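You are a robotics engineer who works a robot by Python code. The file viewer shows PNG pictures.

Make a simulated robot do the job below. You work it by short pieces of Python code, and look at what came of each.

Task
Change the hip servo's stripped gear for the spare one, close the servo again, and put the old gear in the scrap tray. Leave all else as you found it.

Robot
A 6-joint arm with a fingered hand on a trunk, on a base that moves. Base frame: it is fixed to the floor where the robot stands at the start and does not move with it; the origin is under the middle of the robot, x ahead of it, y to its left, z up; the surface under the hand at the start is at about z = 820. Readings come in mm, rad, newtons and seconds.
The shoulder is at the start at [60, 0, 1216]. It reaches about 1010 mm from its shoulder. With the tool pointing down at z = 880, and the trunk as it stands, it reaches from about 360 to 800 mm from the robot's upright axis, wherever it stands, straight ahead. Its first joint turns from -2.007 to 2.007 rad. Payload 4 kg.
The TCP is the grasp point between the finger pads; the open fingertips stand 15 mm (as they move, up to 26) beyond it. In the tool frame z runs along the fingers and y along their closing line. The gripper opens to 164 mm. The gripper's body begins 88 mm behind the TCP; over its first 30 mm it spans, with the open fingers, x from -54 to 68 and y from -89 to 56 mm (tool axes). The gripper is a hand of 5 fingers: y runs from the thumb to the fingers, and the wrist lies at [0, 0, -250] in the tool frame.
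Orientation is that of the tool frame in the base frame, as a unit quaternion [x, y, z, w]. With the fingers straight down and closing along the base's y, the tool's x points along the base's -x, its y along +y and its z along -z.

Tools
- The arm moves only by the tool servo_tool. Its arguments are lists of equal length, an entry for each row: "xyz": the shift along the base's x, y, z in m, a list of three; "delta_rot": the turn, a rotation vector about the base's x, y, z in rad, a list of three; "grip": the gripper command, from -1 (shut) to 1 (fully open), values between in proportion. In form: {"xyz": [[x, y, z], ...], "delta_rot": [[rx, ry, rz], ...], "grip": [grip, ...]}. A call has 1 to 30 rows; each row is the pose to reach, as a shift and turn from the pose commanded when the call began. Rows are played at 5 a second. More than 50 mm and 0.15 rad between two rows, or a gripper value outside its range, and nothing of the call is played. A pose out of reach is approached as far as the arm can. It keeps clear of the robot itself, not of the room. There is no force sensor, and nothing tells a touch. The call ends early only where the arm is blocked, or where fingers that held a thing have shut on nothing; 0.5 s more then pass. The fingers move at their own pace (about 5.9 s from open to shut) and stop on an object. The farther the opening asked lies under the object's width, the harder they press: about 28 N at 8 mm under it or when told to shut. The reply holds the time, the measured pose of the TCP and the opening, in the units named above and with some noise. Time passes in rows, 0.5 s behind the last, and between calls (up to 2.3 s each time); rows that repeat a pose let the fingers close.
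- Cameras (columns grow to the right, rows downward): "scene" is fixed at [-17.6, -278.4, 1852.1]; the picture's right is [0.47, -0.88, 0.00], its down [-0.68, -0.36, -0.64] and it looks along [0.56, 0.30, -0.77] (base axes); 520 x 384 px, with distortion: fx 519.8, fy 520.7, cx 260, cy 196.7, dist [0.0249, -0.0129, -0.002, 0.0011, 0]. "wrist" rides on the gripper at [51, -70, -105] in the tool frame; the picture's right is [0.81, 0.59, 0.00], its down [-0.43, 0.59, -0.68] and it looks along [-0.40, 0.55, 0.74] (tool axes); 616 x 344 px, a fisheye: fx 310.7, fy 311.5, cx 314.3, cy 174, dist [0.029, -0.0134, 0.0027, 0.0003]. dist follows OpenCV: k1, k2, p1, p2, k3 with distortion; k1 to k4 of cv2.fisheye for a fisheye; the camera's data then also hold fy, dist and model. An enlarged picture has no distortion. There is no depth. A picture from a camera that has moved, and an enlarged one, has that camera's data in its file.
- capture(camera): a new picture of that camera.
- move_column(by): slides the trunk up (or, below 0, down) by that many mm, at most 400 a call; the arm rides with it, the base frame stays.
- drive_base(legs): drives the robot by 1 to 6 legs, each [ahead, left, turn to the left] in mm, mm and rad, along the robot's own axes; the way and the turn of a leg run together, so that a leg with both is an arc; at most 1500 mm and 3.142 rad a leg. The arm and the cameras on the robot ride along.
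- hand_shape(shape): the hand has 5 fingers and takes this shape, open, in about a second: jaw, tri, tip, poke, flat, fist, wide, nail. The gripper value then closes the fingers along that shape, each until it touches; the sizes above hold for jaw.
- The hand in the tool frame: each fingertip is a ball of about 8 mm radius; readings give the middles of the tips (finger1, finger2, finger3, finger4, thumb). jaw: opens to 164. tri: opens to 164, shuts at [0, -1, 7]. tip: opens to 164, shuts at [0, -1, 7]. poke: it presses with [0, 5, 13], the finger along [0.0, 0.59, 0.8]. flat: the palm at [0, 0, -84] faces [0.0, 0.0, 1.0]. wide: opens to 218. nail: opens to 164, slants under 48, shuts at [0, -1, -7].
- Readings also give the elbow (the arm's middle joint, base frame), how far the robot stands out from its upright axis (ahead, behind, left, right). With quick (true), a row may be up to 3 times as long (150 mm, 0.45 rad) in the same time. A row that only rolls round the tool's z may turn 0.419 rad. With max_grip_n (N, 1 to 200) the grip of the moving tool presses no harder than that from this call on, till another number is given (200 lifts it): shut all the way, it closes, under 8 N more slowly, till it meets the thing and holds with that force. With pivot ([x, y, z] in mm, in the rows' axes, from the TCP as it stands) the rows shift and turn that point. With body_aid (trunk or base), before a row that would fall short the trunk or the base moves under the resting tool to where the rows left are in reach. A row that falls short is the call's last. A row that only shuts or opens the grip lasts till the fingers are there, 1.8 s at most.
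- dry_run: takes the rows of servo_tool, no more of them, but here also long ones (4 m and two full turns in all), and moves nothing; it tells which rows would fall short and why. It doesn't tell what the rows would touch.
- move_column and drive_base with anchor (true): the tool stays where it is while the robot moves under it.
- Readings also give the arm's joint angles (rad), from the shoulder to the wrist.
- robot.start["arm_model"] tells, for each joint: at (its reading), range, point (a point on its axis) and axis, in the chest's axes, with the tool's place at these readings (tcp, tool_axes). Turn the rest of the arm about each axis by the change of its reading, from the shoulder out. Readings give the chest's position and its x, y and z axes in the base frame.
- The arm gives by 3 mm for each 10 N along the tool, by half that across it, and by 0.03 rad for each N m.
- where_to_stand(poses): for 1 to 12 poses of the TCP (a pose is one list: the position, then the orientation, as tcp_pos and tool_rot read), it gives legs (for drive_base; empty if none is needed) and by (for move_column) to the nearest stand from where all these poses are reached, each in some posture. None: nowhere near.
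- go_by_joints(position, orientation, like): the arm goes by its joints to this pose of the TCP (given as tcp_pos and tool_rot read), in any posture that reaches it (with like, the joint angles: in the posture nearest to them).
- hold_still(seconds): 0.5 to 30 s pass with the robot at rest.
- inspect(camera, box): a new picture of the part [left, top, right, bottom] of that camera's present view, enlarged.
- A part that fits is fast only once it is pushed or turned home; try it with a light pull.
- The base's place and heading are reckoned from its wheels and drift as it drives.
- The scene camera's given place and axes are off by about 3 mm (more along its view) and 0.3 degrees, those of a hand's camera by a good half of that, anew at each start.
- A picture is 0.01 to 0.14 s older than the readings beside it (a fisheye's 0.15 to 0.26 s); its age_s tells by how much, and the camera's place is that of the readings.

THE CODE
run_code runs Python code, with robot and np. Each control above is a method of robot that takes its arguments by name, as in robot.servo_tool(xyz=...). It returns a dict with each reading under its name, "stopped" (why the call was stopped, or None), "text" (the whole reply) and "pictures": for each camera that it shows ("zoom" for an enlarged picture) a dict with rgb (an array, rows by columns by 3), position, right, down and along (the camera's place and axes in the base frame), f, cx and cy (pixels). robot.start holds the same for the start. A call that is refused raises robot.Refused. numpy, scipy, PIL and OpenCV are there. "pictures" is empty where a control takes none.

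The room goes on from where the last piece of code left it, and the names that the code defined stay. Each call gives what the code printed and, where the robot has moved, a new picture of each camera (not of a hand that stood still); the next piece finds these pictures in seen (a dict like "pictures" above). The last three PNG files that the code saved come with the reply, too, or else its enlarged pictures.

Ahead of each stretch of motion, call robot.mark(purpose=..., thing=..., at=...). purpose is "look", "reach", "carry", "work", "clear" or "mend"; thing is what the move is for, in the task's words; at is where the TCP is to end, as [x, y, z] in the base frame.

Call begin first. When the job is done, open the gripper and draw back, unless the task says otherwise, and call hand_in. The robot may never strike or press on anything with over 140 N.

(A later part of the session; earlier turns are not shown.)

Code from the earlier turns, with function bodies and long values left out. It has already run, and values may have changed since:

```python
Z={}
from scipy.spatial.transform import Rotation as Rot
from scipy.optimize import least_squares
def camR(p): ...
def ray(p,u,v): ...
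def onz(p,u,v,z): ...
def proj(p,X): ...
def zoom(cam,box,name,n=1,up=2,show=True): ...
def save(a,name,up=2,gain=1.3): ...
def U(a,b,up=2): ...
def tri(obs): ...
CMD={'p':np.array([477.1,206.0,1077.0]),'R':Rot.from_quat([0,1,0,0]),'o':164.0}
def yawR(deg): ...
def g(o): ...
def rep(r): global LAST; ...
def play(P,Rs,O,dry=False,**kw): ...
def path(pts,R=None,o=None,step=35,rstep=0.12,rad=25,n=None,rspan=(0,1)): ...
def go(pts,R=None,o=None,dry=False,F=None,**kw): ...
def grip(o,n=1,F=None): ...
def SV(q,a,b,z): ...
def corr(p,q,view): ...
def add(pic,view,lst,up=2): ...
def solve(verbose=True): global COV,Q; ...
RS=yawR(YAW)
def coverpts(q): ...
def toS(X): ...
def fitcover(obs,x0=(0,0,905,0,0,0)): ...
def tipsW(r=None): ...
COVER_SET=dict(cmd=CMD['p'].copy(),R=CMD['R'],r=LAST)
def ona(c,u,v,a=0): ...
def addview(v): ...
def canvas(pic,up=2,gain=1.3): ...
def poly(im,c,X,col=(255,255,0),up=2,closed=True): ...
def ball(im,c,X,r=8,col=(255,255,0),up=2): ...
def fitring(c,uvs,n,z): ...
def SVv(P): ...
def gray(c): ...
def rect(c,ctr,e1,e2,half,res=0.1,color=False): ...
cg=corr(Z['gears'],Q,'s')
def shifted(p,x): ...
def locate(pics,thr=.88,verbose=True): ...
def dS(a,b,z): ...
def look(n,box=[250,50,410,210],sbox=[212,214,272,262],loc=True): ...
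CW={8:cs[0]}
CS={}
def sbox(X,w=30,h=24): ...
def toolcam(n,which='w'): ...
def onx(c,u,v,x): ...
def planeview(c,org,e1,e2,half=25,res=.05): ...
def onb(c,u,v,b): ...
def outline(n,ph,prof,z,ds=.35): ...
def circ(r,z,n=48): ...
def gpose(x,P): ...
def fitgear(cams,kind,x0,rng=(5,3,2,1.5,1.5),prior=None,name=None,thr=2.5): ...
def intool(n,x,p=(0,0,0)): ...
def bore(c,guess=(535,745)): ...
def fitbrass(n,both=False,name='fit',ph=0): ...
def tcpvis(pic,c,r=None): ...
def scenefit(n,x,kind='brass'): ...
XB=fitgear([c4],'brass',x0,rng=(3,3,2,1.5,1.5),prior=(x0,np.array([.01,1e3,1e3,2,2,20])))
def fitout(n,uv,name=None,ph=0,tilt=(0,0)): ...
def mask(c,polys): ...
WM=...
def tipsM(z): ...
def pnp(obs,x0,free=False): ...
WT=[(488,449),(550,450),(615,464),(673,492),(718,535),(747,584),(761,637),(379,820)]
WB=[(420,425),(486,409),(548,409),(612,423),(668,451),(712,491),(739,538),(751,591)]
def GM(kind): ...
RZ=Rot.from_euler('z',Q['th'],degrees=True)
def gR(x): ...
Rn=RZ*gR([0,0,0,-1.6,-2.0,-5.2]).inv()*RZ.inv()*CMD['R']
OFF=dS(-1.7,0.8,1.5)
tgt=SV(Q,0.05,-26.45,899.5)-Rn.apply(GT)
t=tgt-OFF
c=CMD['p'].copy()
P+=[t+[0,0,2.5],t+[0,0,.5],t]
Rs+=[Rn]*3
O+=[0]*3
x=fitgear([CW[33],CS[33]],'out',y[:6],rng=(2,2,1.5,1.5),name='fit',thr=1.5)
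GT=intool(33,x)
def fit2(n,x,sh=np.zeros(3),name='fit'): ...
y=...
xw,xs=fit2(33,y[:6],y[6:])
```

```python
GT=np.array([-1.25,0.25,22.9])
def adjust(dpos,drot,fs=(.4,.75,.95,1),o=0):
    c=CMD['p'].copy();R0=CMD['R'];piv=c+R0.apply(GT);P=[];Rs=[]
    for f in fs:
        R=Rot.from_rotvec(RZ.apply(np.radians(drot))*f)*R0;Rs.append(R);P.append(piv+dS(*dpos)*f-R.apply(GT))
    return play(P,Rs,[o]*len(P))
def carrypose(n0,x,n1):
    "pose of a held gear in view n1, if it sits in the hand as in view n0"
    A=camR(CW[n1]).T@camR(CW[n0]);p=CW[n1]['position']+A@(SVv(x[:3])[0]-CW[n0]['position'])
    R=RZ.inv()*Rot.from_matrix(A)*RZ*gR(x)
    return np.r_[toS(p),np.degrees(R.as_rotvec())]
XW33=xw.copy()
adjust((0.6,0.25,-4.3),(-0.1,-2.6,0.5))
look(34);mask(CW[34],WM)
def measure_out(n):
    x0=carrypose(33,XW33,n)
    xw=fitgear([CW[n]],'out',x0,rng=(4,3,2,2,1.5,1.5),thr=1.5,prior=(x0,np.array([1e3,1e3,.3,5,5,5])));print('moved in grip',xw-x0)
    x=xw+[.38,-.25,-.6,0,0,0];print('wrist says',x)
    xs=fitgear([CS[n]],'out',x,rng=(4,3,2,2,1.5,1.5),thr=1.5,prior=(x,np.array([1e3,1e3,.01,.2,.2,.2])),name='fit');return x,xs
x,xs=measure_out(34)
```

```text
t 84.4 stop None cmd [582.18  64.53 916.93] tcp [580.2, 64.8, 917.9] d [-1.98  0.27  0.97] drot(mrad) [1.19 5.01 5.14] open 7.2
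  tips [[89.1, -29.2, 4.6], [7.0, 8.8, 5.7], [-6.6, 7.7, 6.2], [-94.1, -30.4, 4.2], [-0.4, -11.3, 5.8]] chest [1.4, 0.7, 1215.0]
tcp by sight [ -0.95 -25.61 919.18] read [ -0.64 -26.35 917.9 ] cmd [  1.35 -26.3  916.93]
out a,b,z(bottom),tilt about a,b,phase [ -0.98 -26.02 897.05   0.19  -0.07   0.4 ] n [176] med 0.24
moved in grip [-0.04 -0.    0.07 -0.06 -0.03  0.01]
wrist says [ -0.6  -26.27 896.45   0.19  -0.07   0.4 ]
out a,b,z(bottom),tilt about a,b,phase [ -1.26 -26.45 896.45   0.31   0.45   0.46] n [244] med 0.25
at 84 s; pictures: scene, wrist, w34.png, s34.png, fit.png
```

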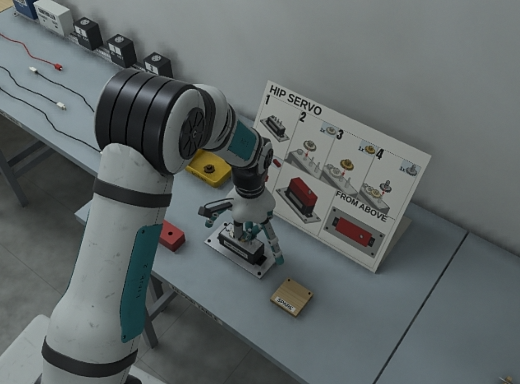

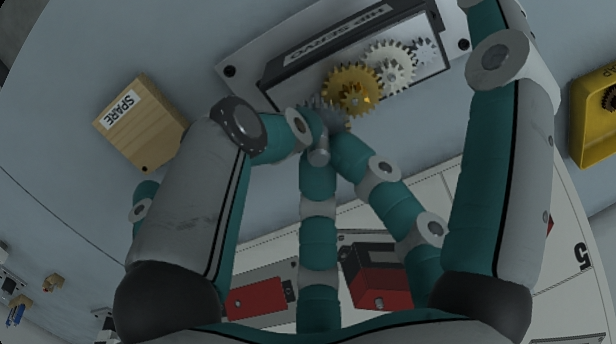

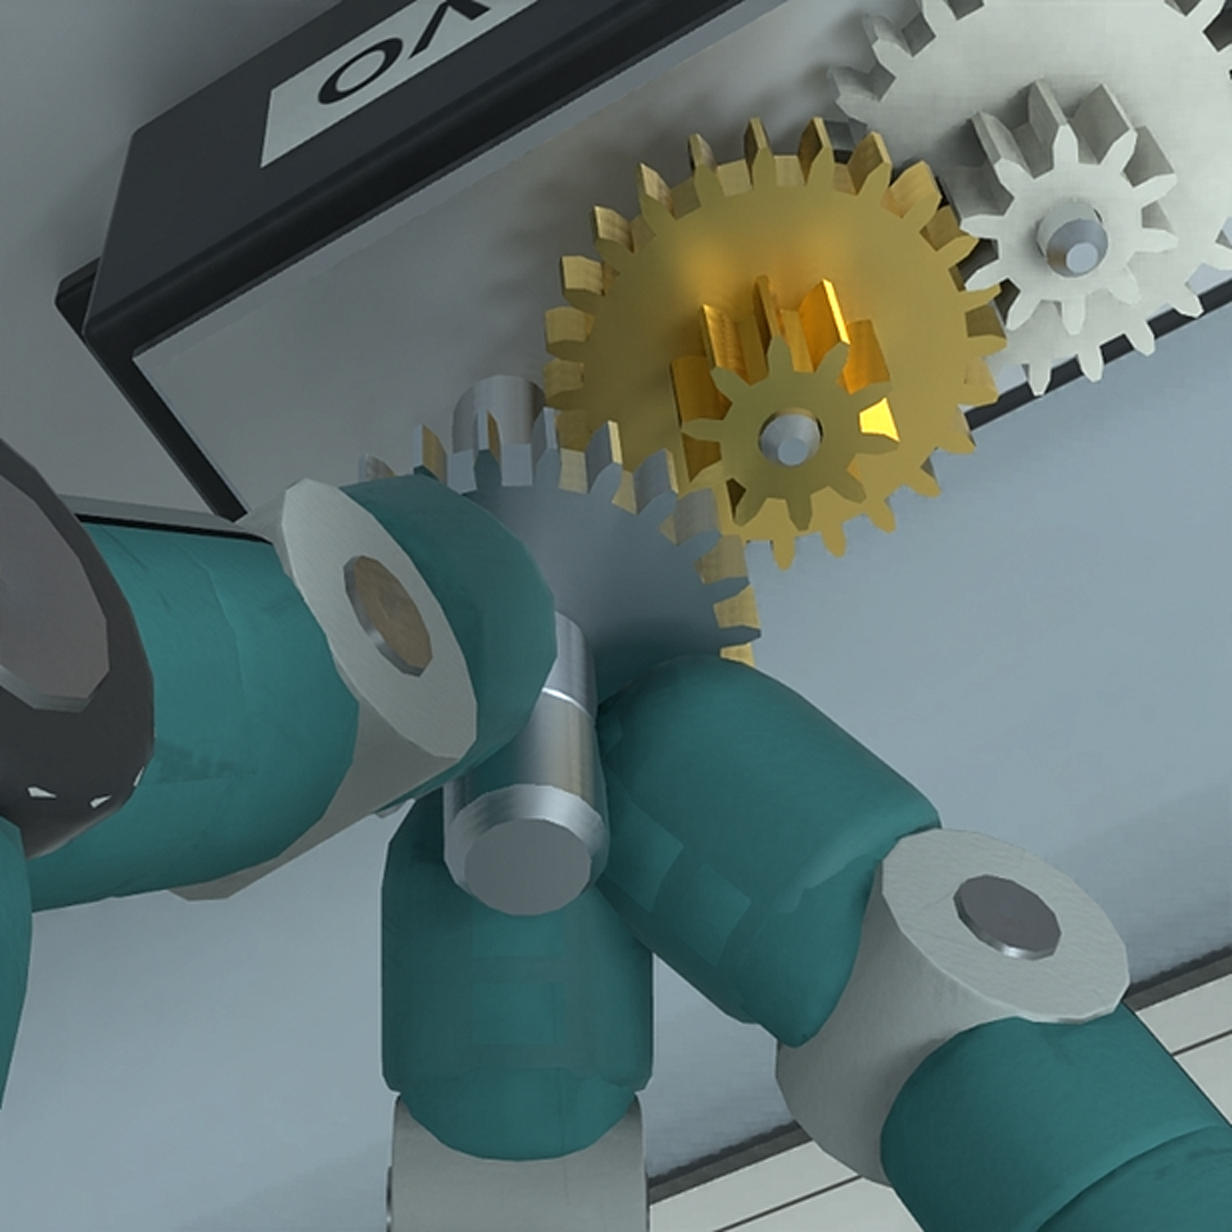

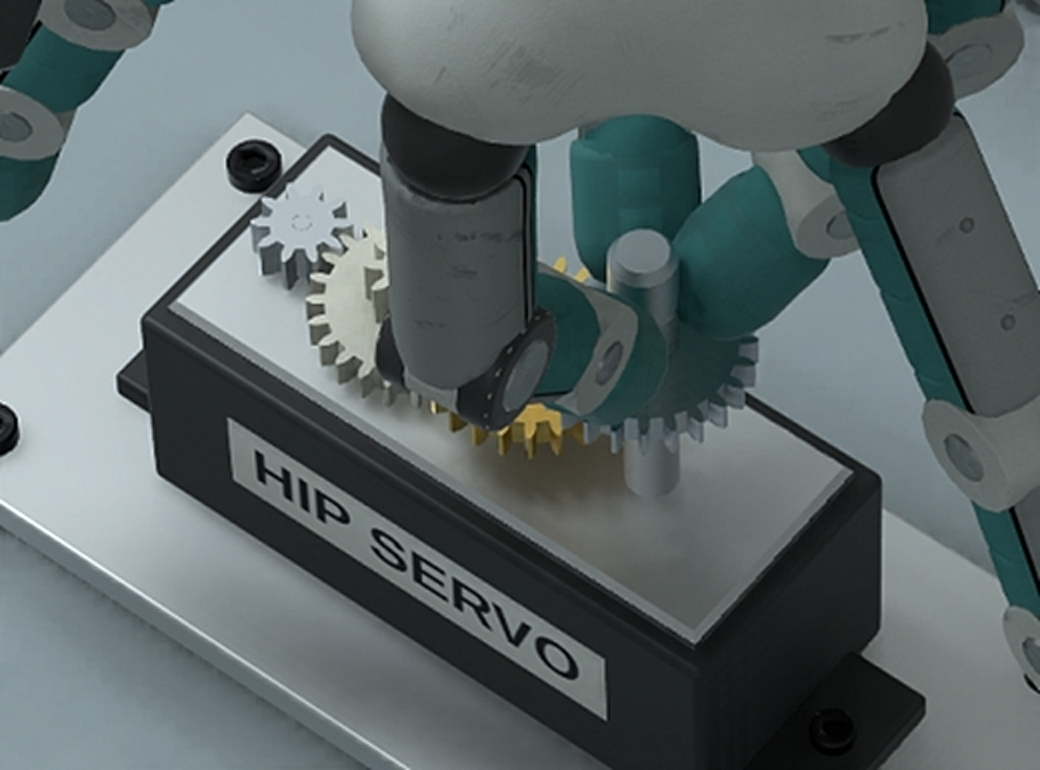

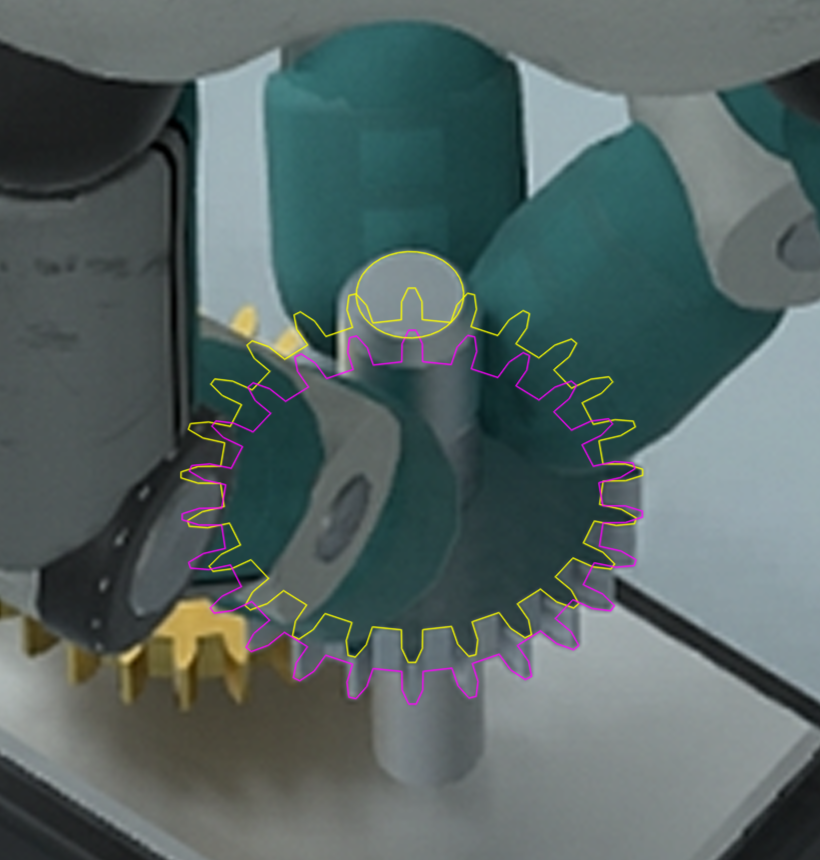

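```python
c=CMD['p'].copy();R=CMD['R']
play([c+dS(1.0,-.2,-z) for z in(.5,1.6,2.9,4.0,4.5)],[R]*5,[0]*5)
look(35);mask(CW[35],WM)
x,xs=measure_out(35)
```

```text
t 85.8 stop None cmd [583.13  64.17 912.43] tcp [580.7, 64.8, 914.7] d [-2.43  0.63  2.27] drot(mrad) [-0.25  3.67  2.29] open 7.4
  tips [[89.1, -29.2, 4.6], [7.0, 8.8, 5.7], [-6.6, 7.7, 6.2], [-94.1, -30.4, 4.2], [-0.4, -11.3, 5.8]] chest [1.4, 0.7, 1215.0]
tcp by sight [ -0.63 -25.75 914.13] read [ -0.15 -26.27 914.7 ] cmd [  2.35 -26.5  912.43]
out a,b,z(bottom),tilt about a,b,phase [ -0.8  -26.42 892.34  -1.42   0.33  -0.44] n [170] med 0.26
moved in grip [-0.23 -0.25  0.41 -1.64  0.47 -0.96]
wrist says [ -0.42 -26.67 891.74  -1.42   0.33  -0.44]
out a,b,z(bottom),tilt about a,b,phase [ -0.25 -26.34 891.74  -1.36   1.08   0.12] n [237] med 0.25
at 86 s; pictures: scene, wrist, w35.png, s35.png, fit.png
```

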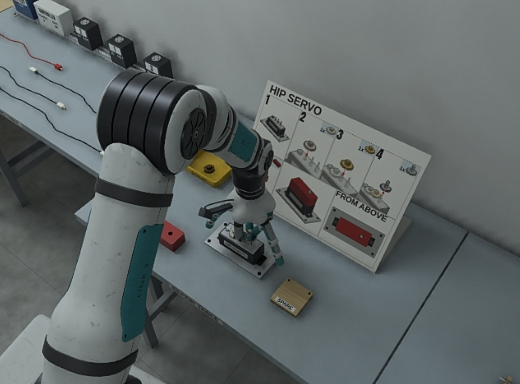

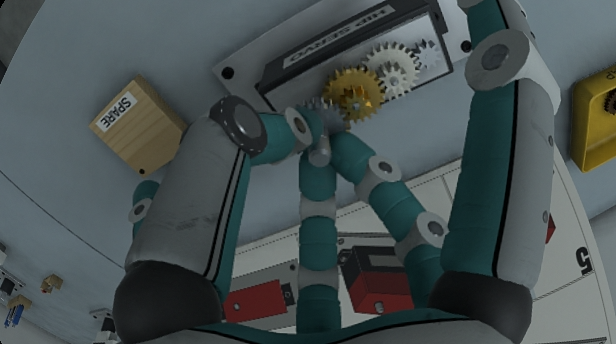

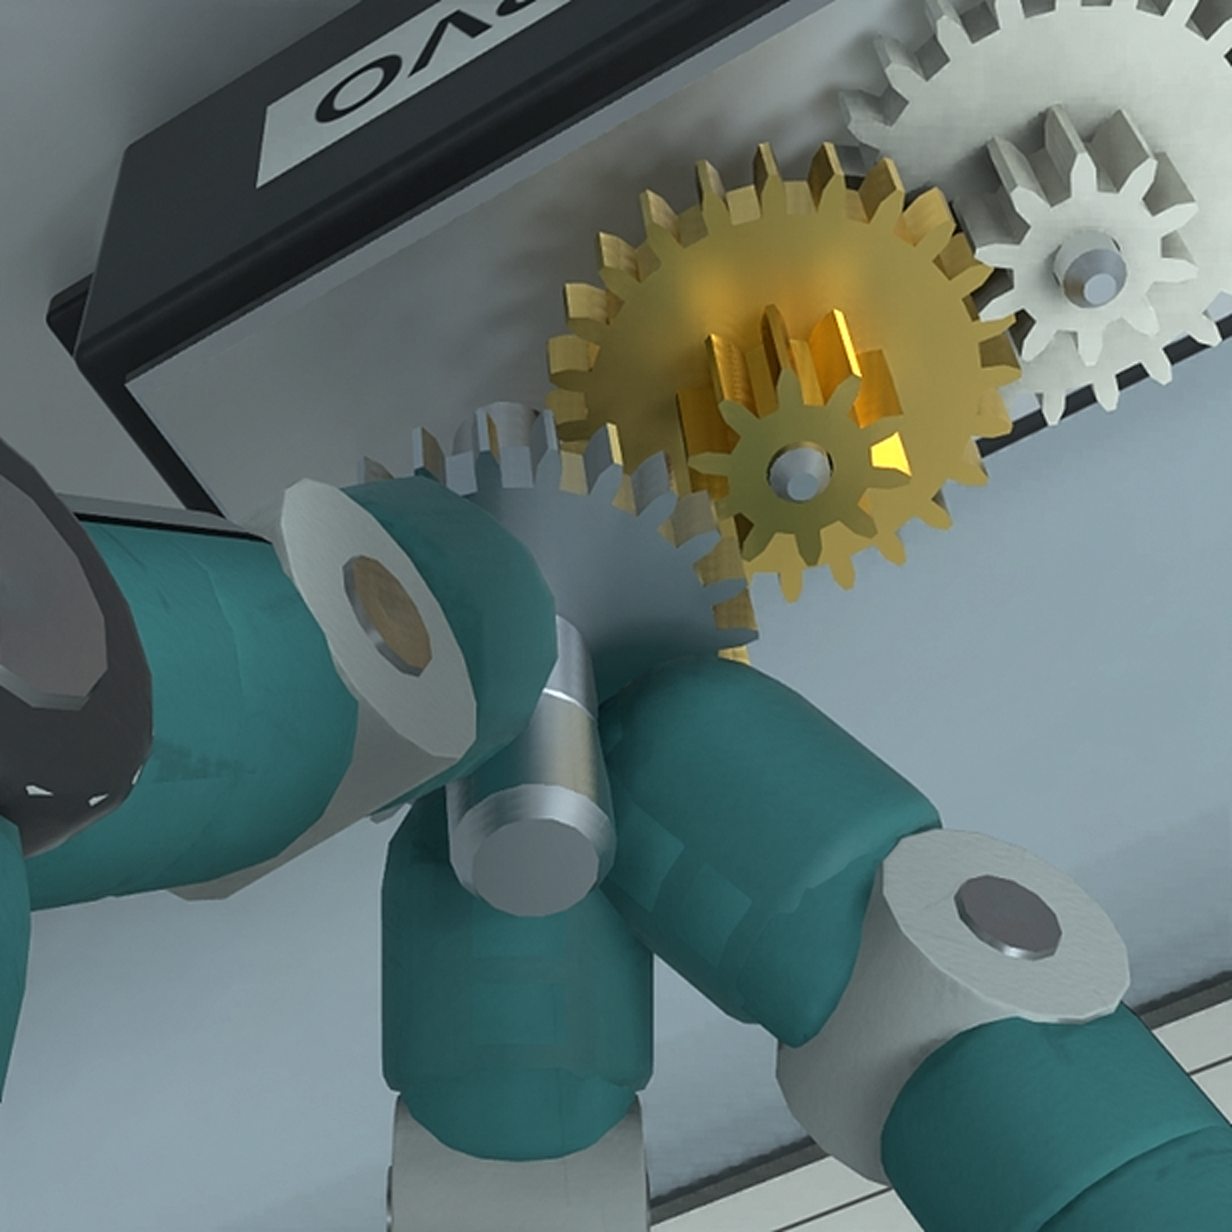

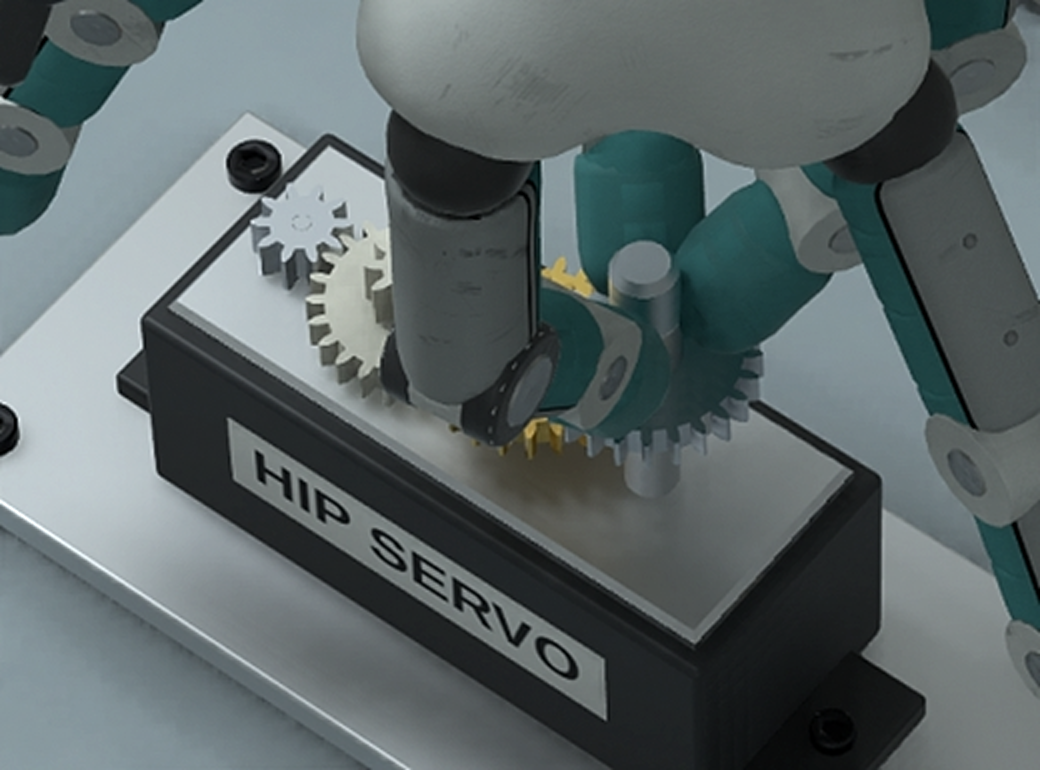

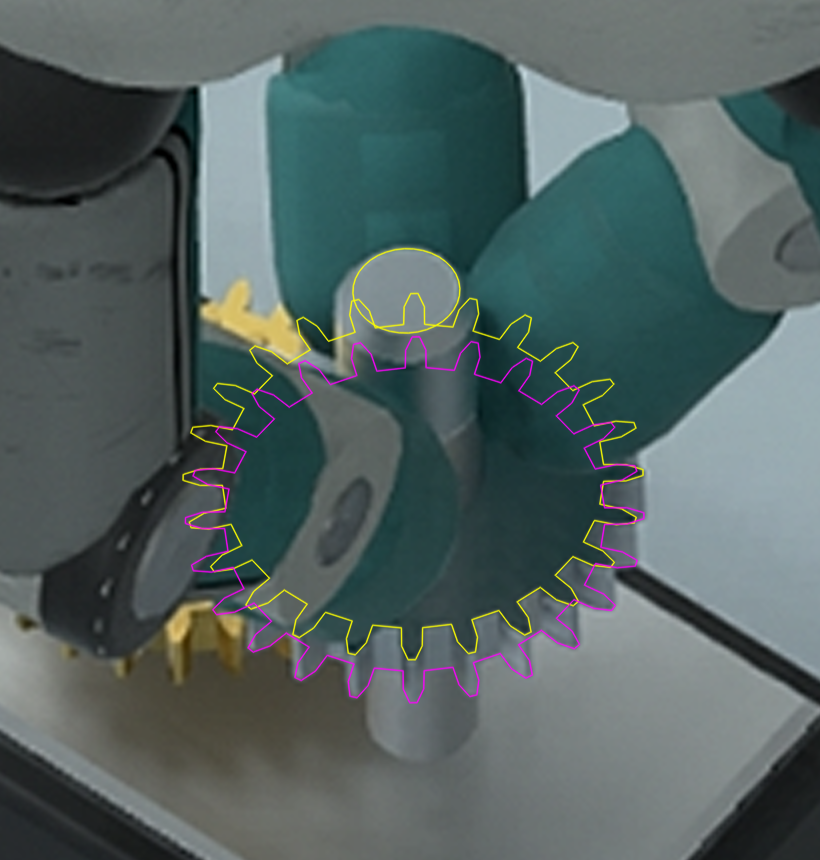

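```python
XW33=x-[.38,-.25,-.6,0,0,0];CW[33]=CW[35]
c=CMD['p'].copy();R=CMD['R']
zs_=(1.5,3.2,5,7,8.6,9.7,10.2)
play([c+dS(0.2,-.5,-z) for z in zs_],[R]*len(zs_),[0]*len(zs_))
look(36);mask(CW[36],WM)
x,xs=measure_out(36)
print(toS(tri([(CW[36],U(532,866)),(CS[36],U(648,303))])[0]))
```

```text
t 87.3 stop None cmd [583.25  63.65 902.23] tcp [581.2, 64.1, 904.2] d [-2.05  0.45  1.97] drot(mrad) [1.19 5.01 5.14] open 7.8
  tips [[89.0, -28.2, 4.4], [6.2, 7.8, 6.2], [-6.3, 7.5, 6.0], [-94.1, -30.4, 4.2], [-0.4, -11.3, 5.8]] chest [2.4, 1.6, 1217.5]
tcp by sight [  0.79 -26.35 904.6 ] read [  0.46 -26.88 904.2 ] cmd [  2.55 -27.   902.23]
out a,b,z(bottom),tilt about a,b,phase [ -0.38 -26.41 883.44  -0.63   0.72  -1.07] n [172] med 0.25
moved in grip [-0.9   0.61  0.63  0.79  0.17 -0.68]
wrist says [  0.   -26.66 882.84  -0.63   0.72  -1.07]
out a,b,z(bottom),tilt about a,b,phase [ -0.07 -26.63 882.84   0.04   0.39  -1.09] n [234] med 0.25
[  0.23 -26.4  908.91]
at 87 s; pictures: scene, wrist, w36.png, s36.png, fit.png
```

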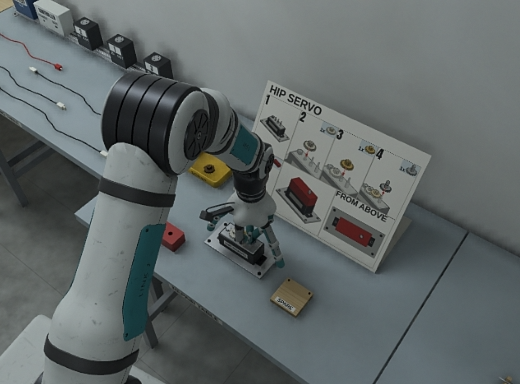

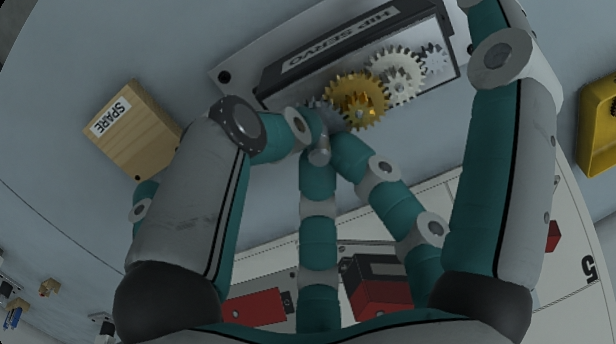

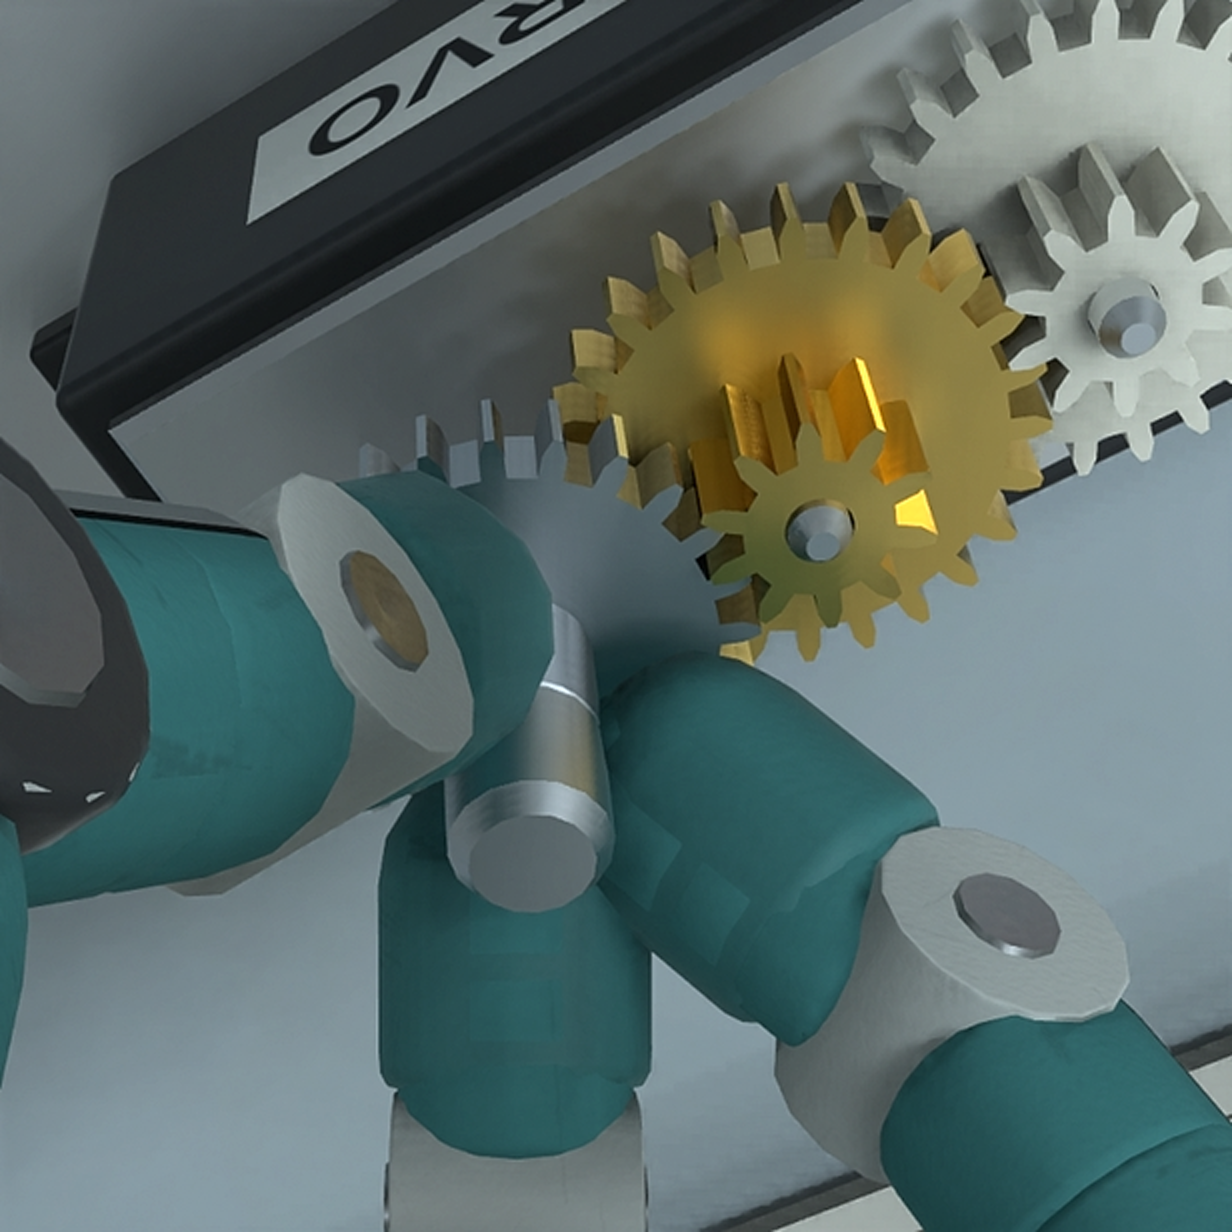

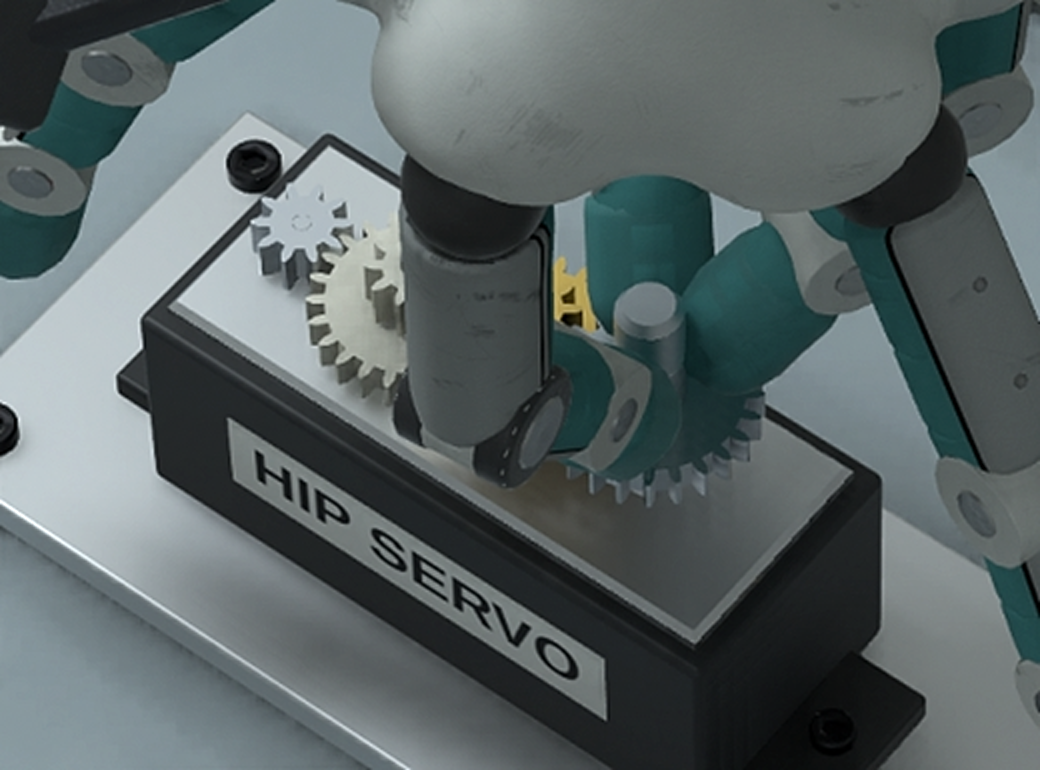

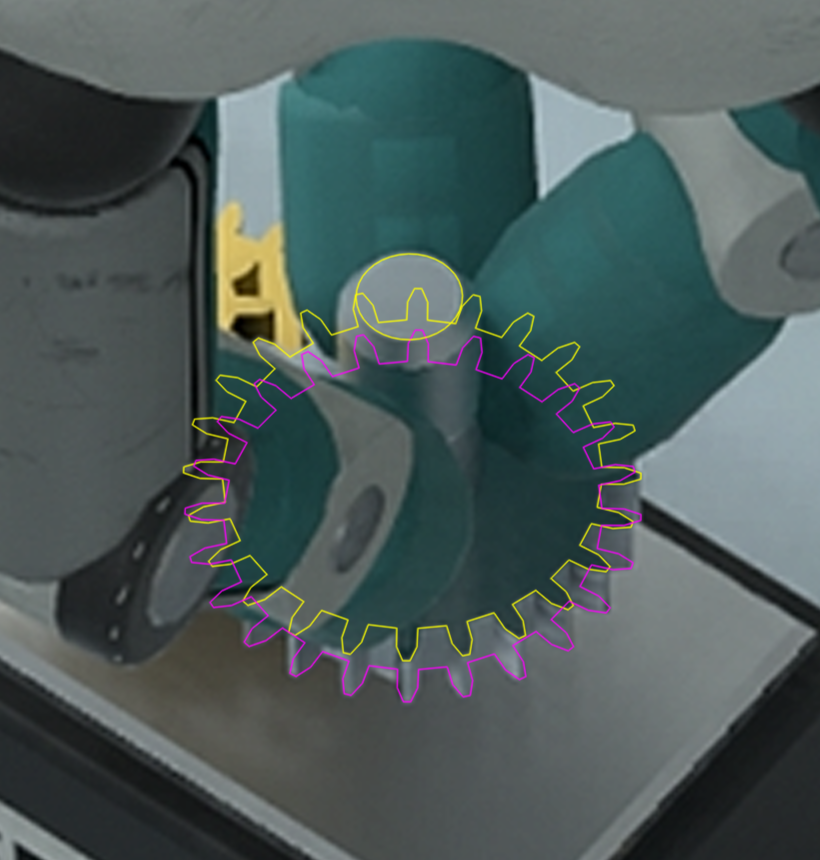

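```python
SB_C=sbox(SV(Q,-82,175,840),40,32)
p=zoom('scene',SB_C,'cov_t',n=3)
xc=fitcover([(corr(Z['w6'],Q,'v6'),{0:(861,314),1:(893,316),4:(376,953),5:(356,951),8:(801,211),9:(824,215),16:(393,804)}),(corr(Z['s6'],Q,'s'),{4:(715,439),5:(717,453),7:(576,575),15:(596,659),14:(610,658)})],x0=(-82,175,852,0,0,0))
```

```text
cover top centre (a,b,z), rot deg [-83.4  178.11 851.47   0.07  -0.94   0.32] rms 1.1656161038603994
at 87 s; pictures: cov_t.png
```

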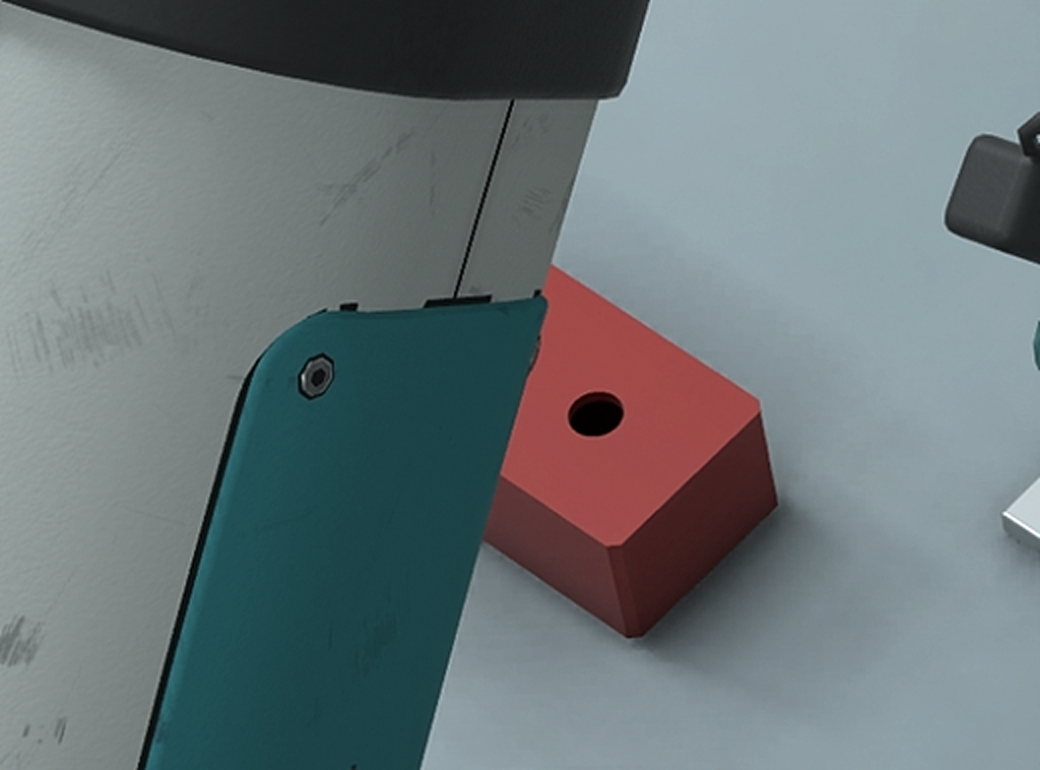

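```python
cv_=corr(Z['cov_t'],Q,'s');M=coverpts(Q)
l={4:(758,399),5:(760,414),6:(622,546),7:(607,546),15:(627,638),14:(642,637),13:(777,505),16:(596,414)}
s=least_squares(lambda y:np.concatenate([proj(cv_,SVv(Rot.from_euler('z',y[2],degrees=True).apply(M[i])+[y[0],y[1],851.5]))[0]-U(*uv) for i,uv in l.items()]),[-83,178,0]);print(s.x,np.abs(s.fun).max(),toS(COVER_SET['cmd']))
c=CMD['p'].copy()
robot.mark(purpose='clear',thing="the output gear",at=(c+[-2,0,35]).round(1).tolist())
grip(24)
t=SV(Q,s.x[0]+3+1.7,s.x[1]-1.3,842.0)
robot.mark(purpose='reach',thing="the hip servo's cover",at=(t+dS(-1.7,.8,1.2)).round(1).tolist())
P,Rs,O=path([[c[0],c[1],958],[t[0],t[1],935],t+[0,0,5]],RS,o=66,rad=40,step=36,rspan=(.12,.7))
P+=[t+[0,0,1],t];Rs+=[RS]*2;O+=[66]*2
print(np.array([toS(p) for p in P]))
play(P,Rs,O)
look(37,box=[180,0,480,290],sbox=SB_C,loc=False)
p=zoom('scene',[212,214,272,262],'gears5',n=4);c5=corr(p,Q,'s')
for k,x0 in(('brass',[0,Q['b2'],876,0,0,0]),('out',[0,Q['bs'],882.5,0,0,0]),('white',[0,Q['b1'],869.8,0,0,0])):
    for c_ in(cg,c5): fitgear([c_],k,x0,rng=(3,3,2,1.5,1.5),prior=(np.array(x0),np.array([.01,1e3,1e3,2,2,20])))
```

```text
[-83.65 176.62   0.39] 1.2069187641526469 [-78.68 175.26 842.6 ]
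t 88.8 stop None cmd [583.25  63.65 902.23] tcp [581.2, 64.4, 903.4] d [-2.05  0.75  1.17] drot(mrad) [1.19 5.01 5.14] open 24.8
  tips [[108.7, -35.5, -6.6], [12.2, 16.2, 7.2], [-10.8, 16.0, 5.9], [-107.9, -35.0, -6.8], [0.4, -20.8, 6.6]] chest [3.5, 0.6, 1216.2]
[[  2.55 -27.   909.57]
 [  2.53 -26.94 931.57]
 [ -4.66  -9.1  955.16]
 [-17.75  23.4  952.27]
 [-30.83  55.87 948.58]
 [-43.91  88.34 944.89]
 [-56.99 120.81 941.2 ]
 [-69.92 152.91 935.49]
 [-78.26 173.61 910.2 ]
 [-78.95 175.32 876.33]
 [-78.95 175.32 854.33]
 [-78.95 175.32 847.  ]
 [-78.95 175.32 843.  ]
 [-78.95 175.32 842.  ]]
t 92.2 stop None cmd [534.92 276.34 842.  ] tcp [533.5, 277.2, 843.0] d [-1.42  0.86  1.  ] drot(mrad) [0.   0.   3.11] open 66.3
  tips [[113.4, -36.6, -10.9], [23.5, 32.7, 6.8], [-24.1, 33.1, 6.5], [-109.0, -34.9, -6.3], [0.2, -40.7, 7.5]] chest [1.9, 3.1, 1216.5]
brass a,b,z(bottom),tilt about a,b,phase [ -0.    -4.86 875.93   0.08  -0.42  -0.01] n [366] med 0.25
brass a,b,z(bottom),tilt about a,b,phase [ -0.    -4.78 875.98   0.1   -0.46  -0.1 ] n [393] med 0.25
out a,b,z(bottom),tilt about a,b,phase [ -0.   -26.53 882.74   0.08  -0.23  -0.02] n [401] med 0.25
out a,b,z(bottom),tilt about a,b,phase [ -0.   -26.47 882.72   0.13  -0.26  -1.25] n [399] med 0.25
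white a,b,z(bottom),tilt about a,b,phase [ -0.    16.55 869.67  -1.41   0.33   0.21] n [375] med 0.27
white a,b,z(bottom),tilt about a,b,phase [ -0.    16.46 869.87  -1.32   0.51   0.46] n [369] med 0.27
at 92 s; pictures: scene, wrist, w37.png, s37.png, gears5.png
```

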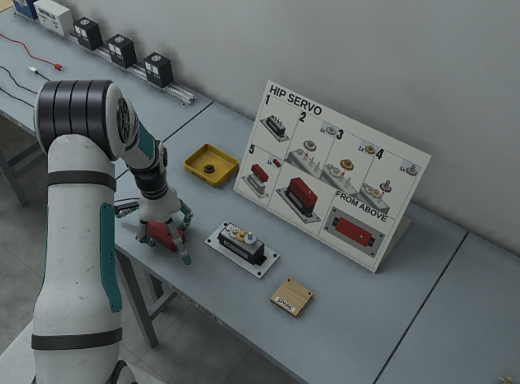

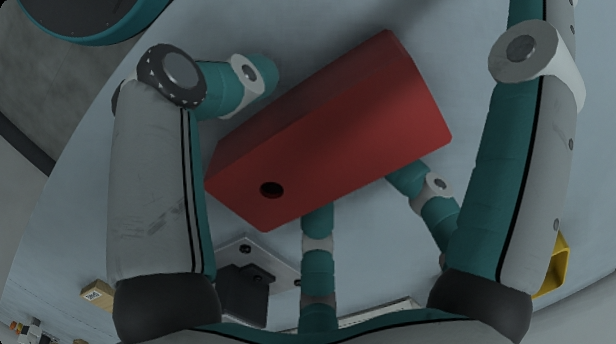

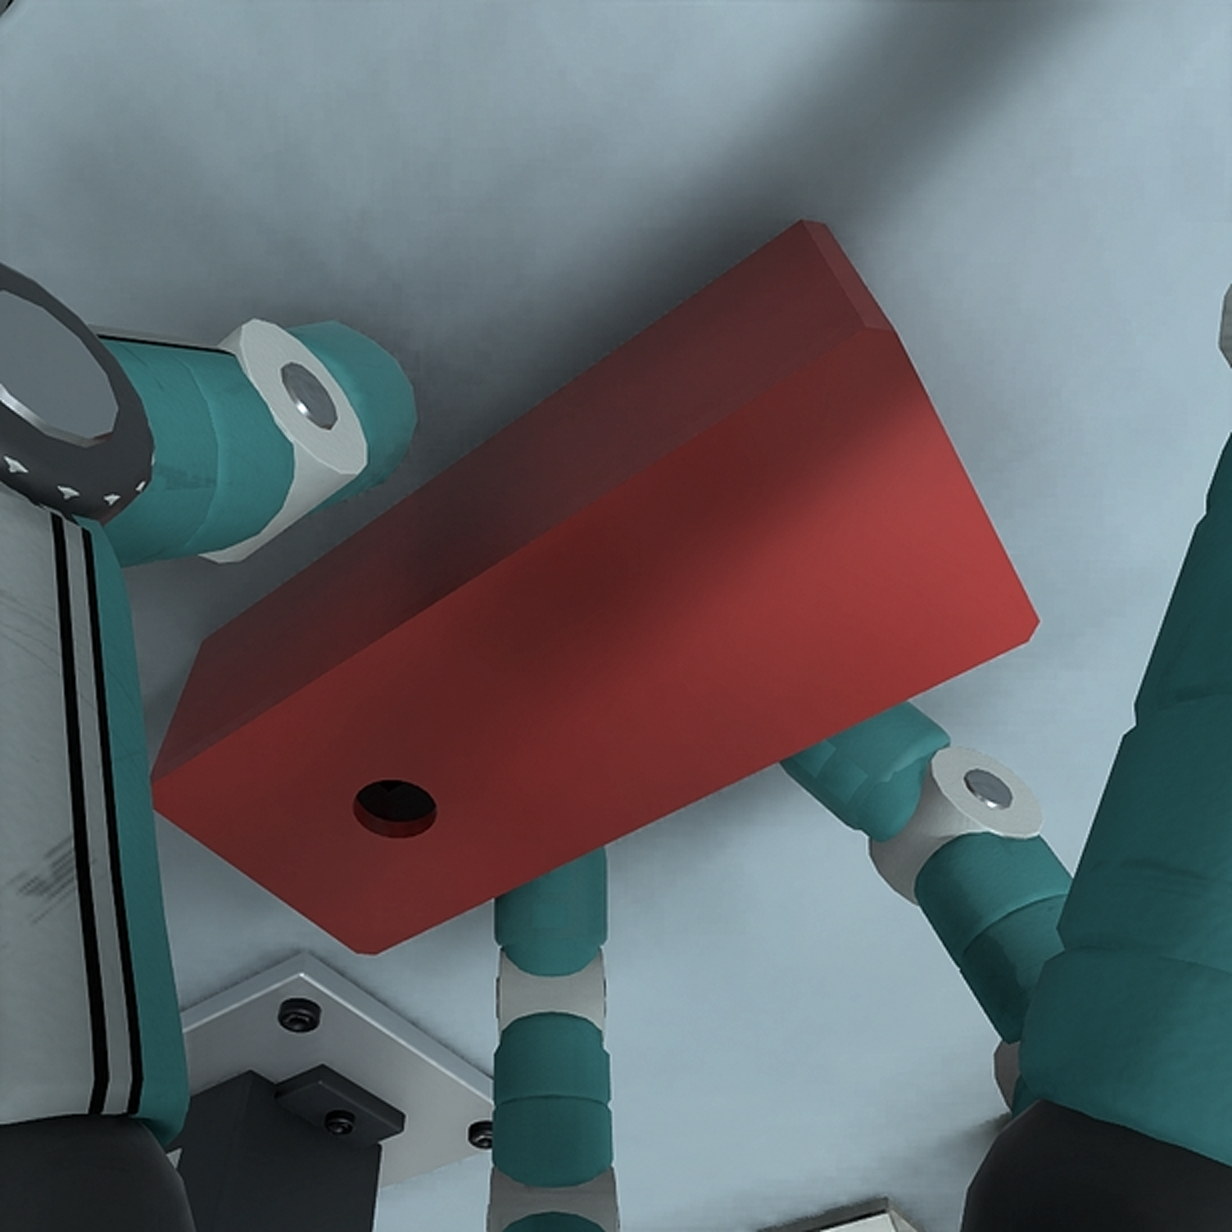

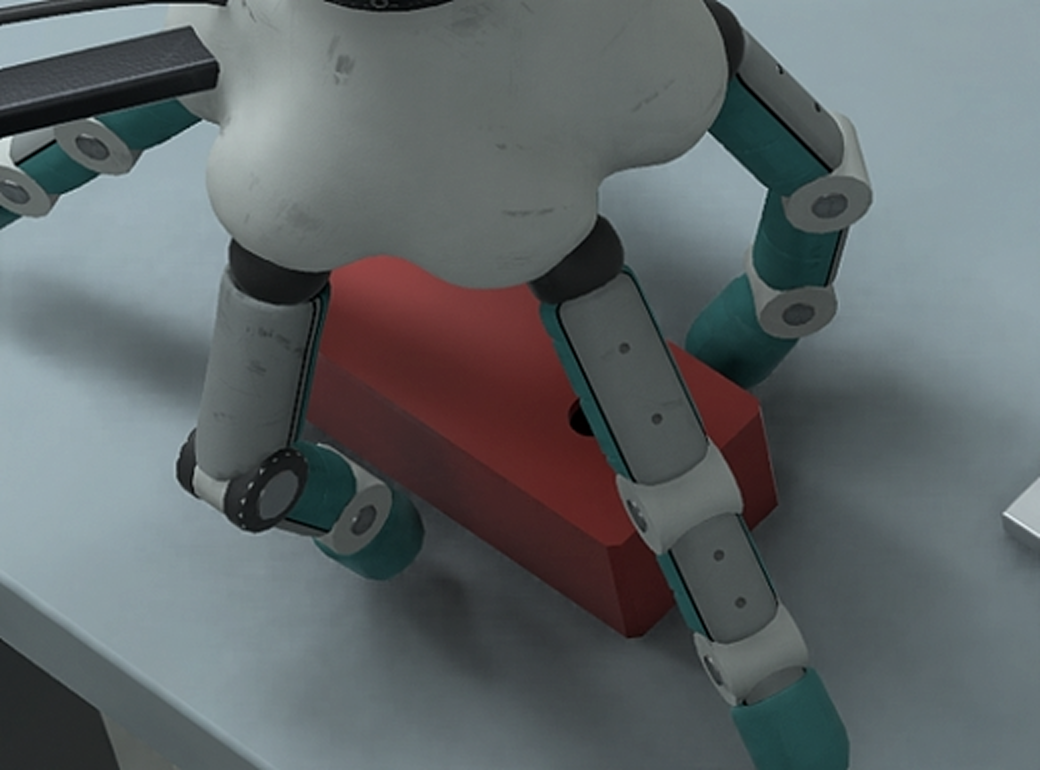

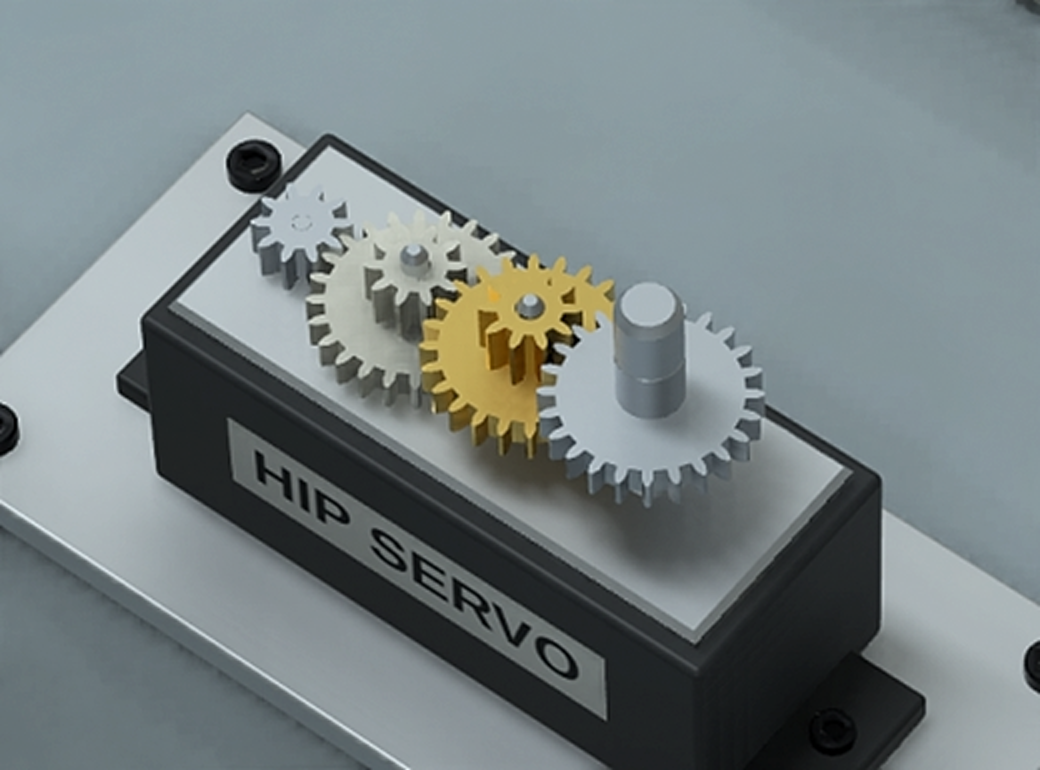

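```python
grip(40,F=12)
look(38,box=[180,0,480,290],sbox=SB_C,loc=False)
```

```text
t 93.5 stop None cmd [534.92 276.34 842.  ] tcp [533.5, 277.1, 842.9] d [-1.42  0.76  0.9 ] drot(mrad) [-1.52 -1.3   3.11] open 47.5
  tips [[102.7, -33.1, -2.1], [17.1, 24.6, 5.9], [-17.3, 24.4, 6.0], [-100.6, -33.5, -1.3], [0.5, -30.4, 6.3]] chest [1.9, 3.2, 1216.5]
at 94 s; pictures: scene, wrist, w38.png, s38.png
```

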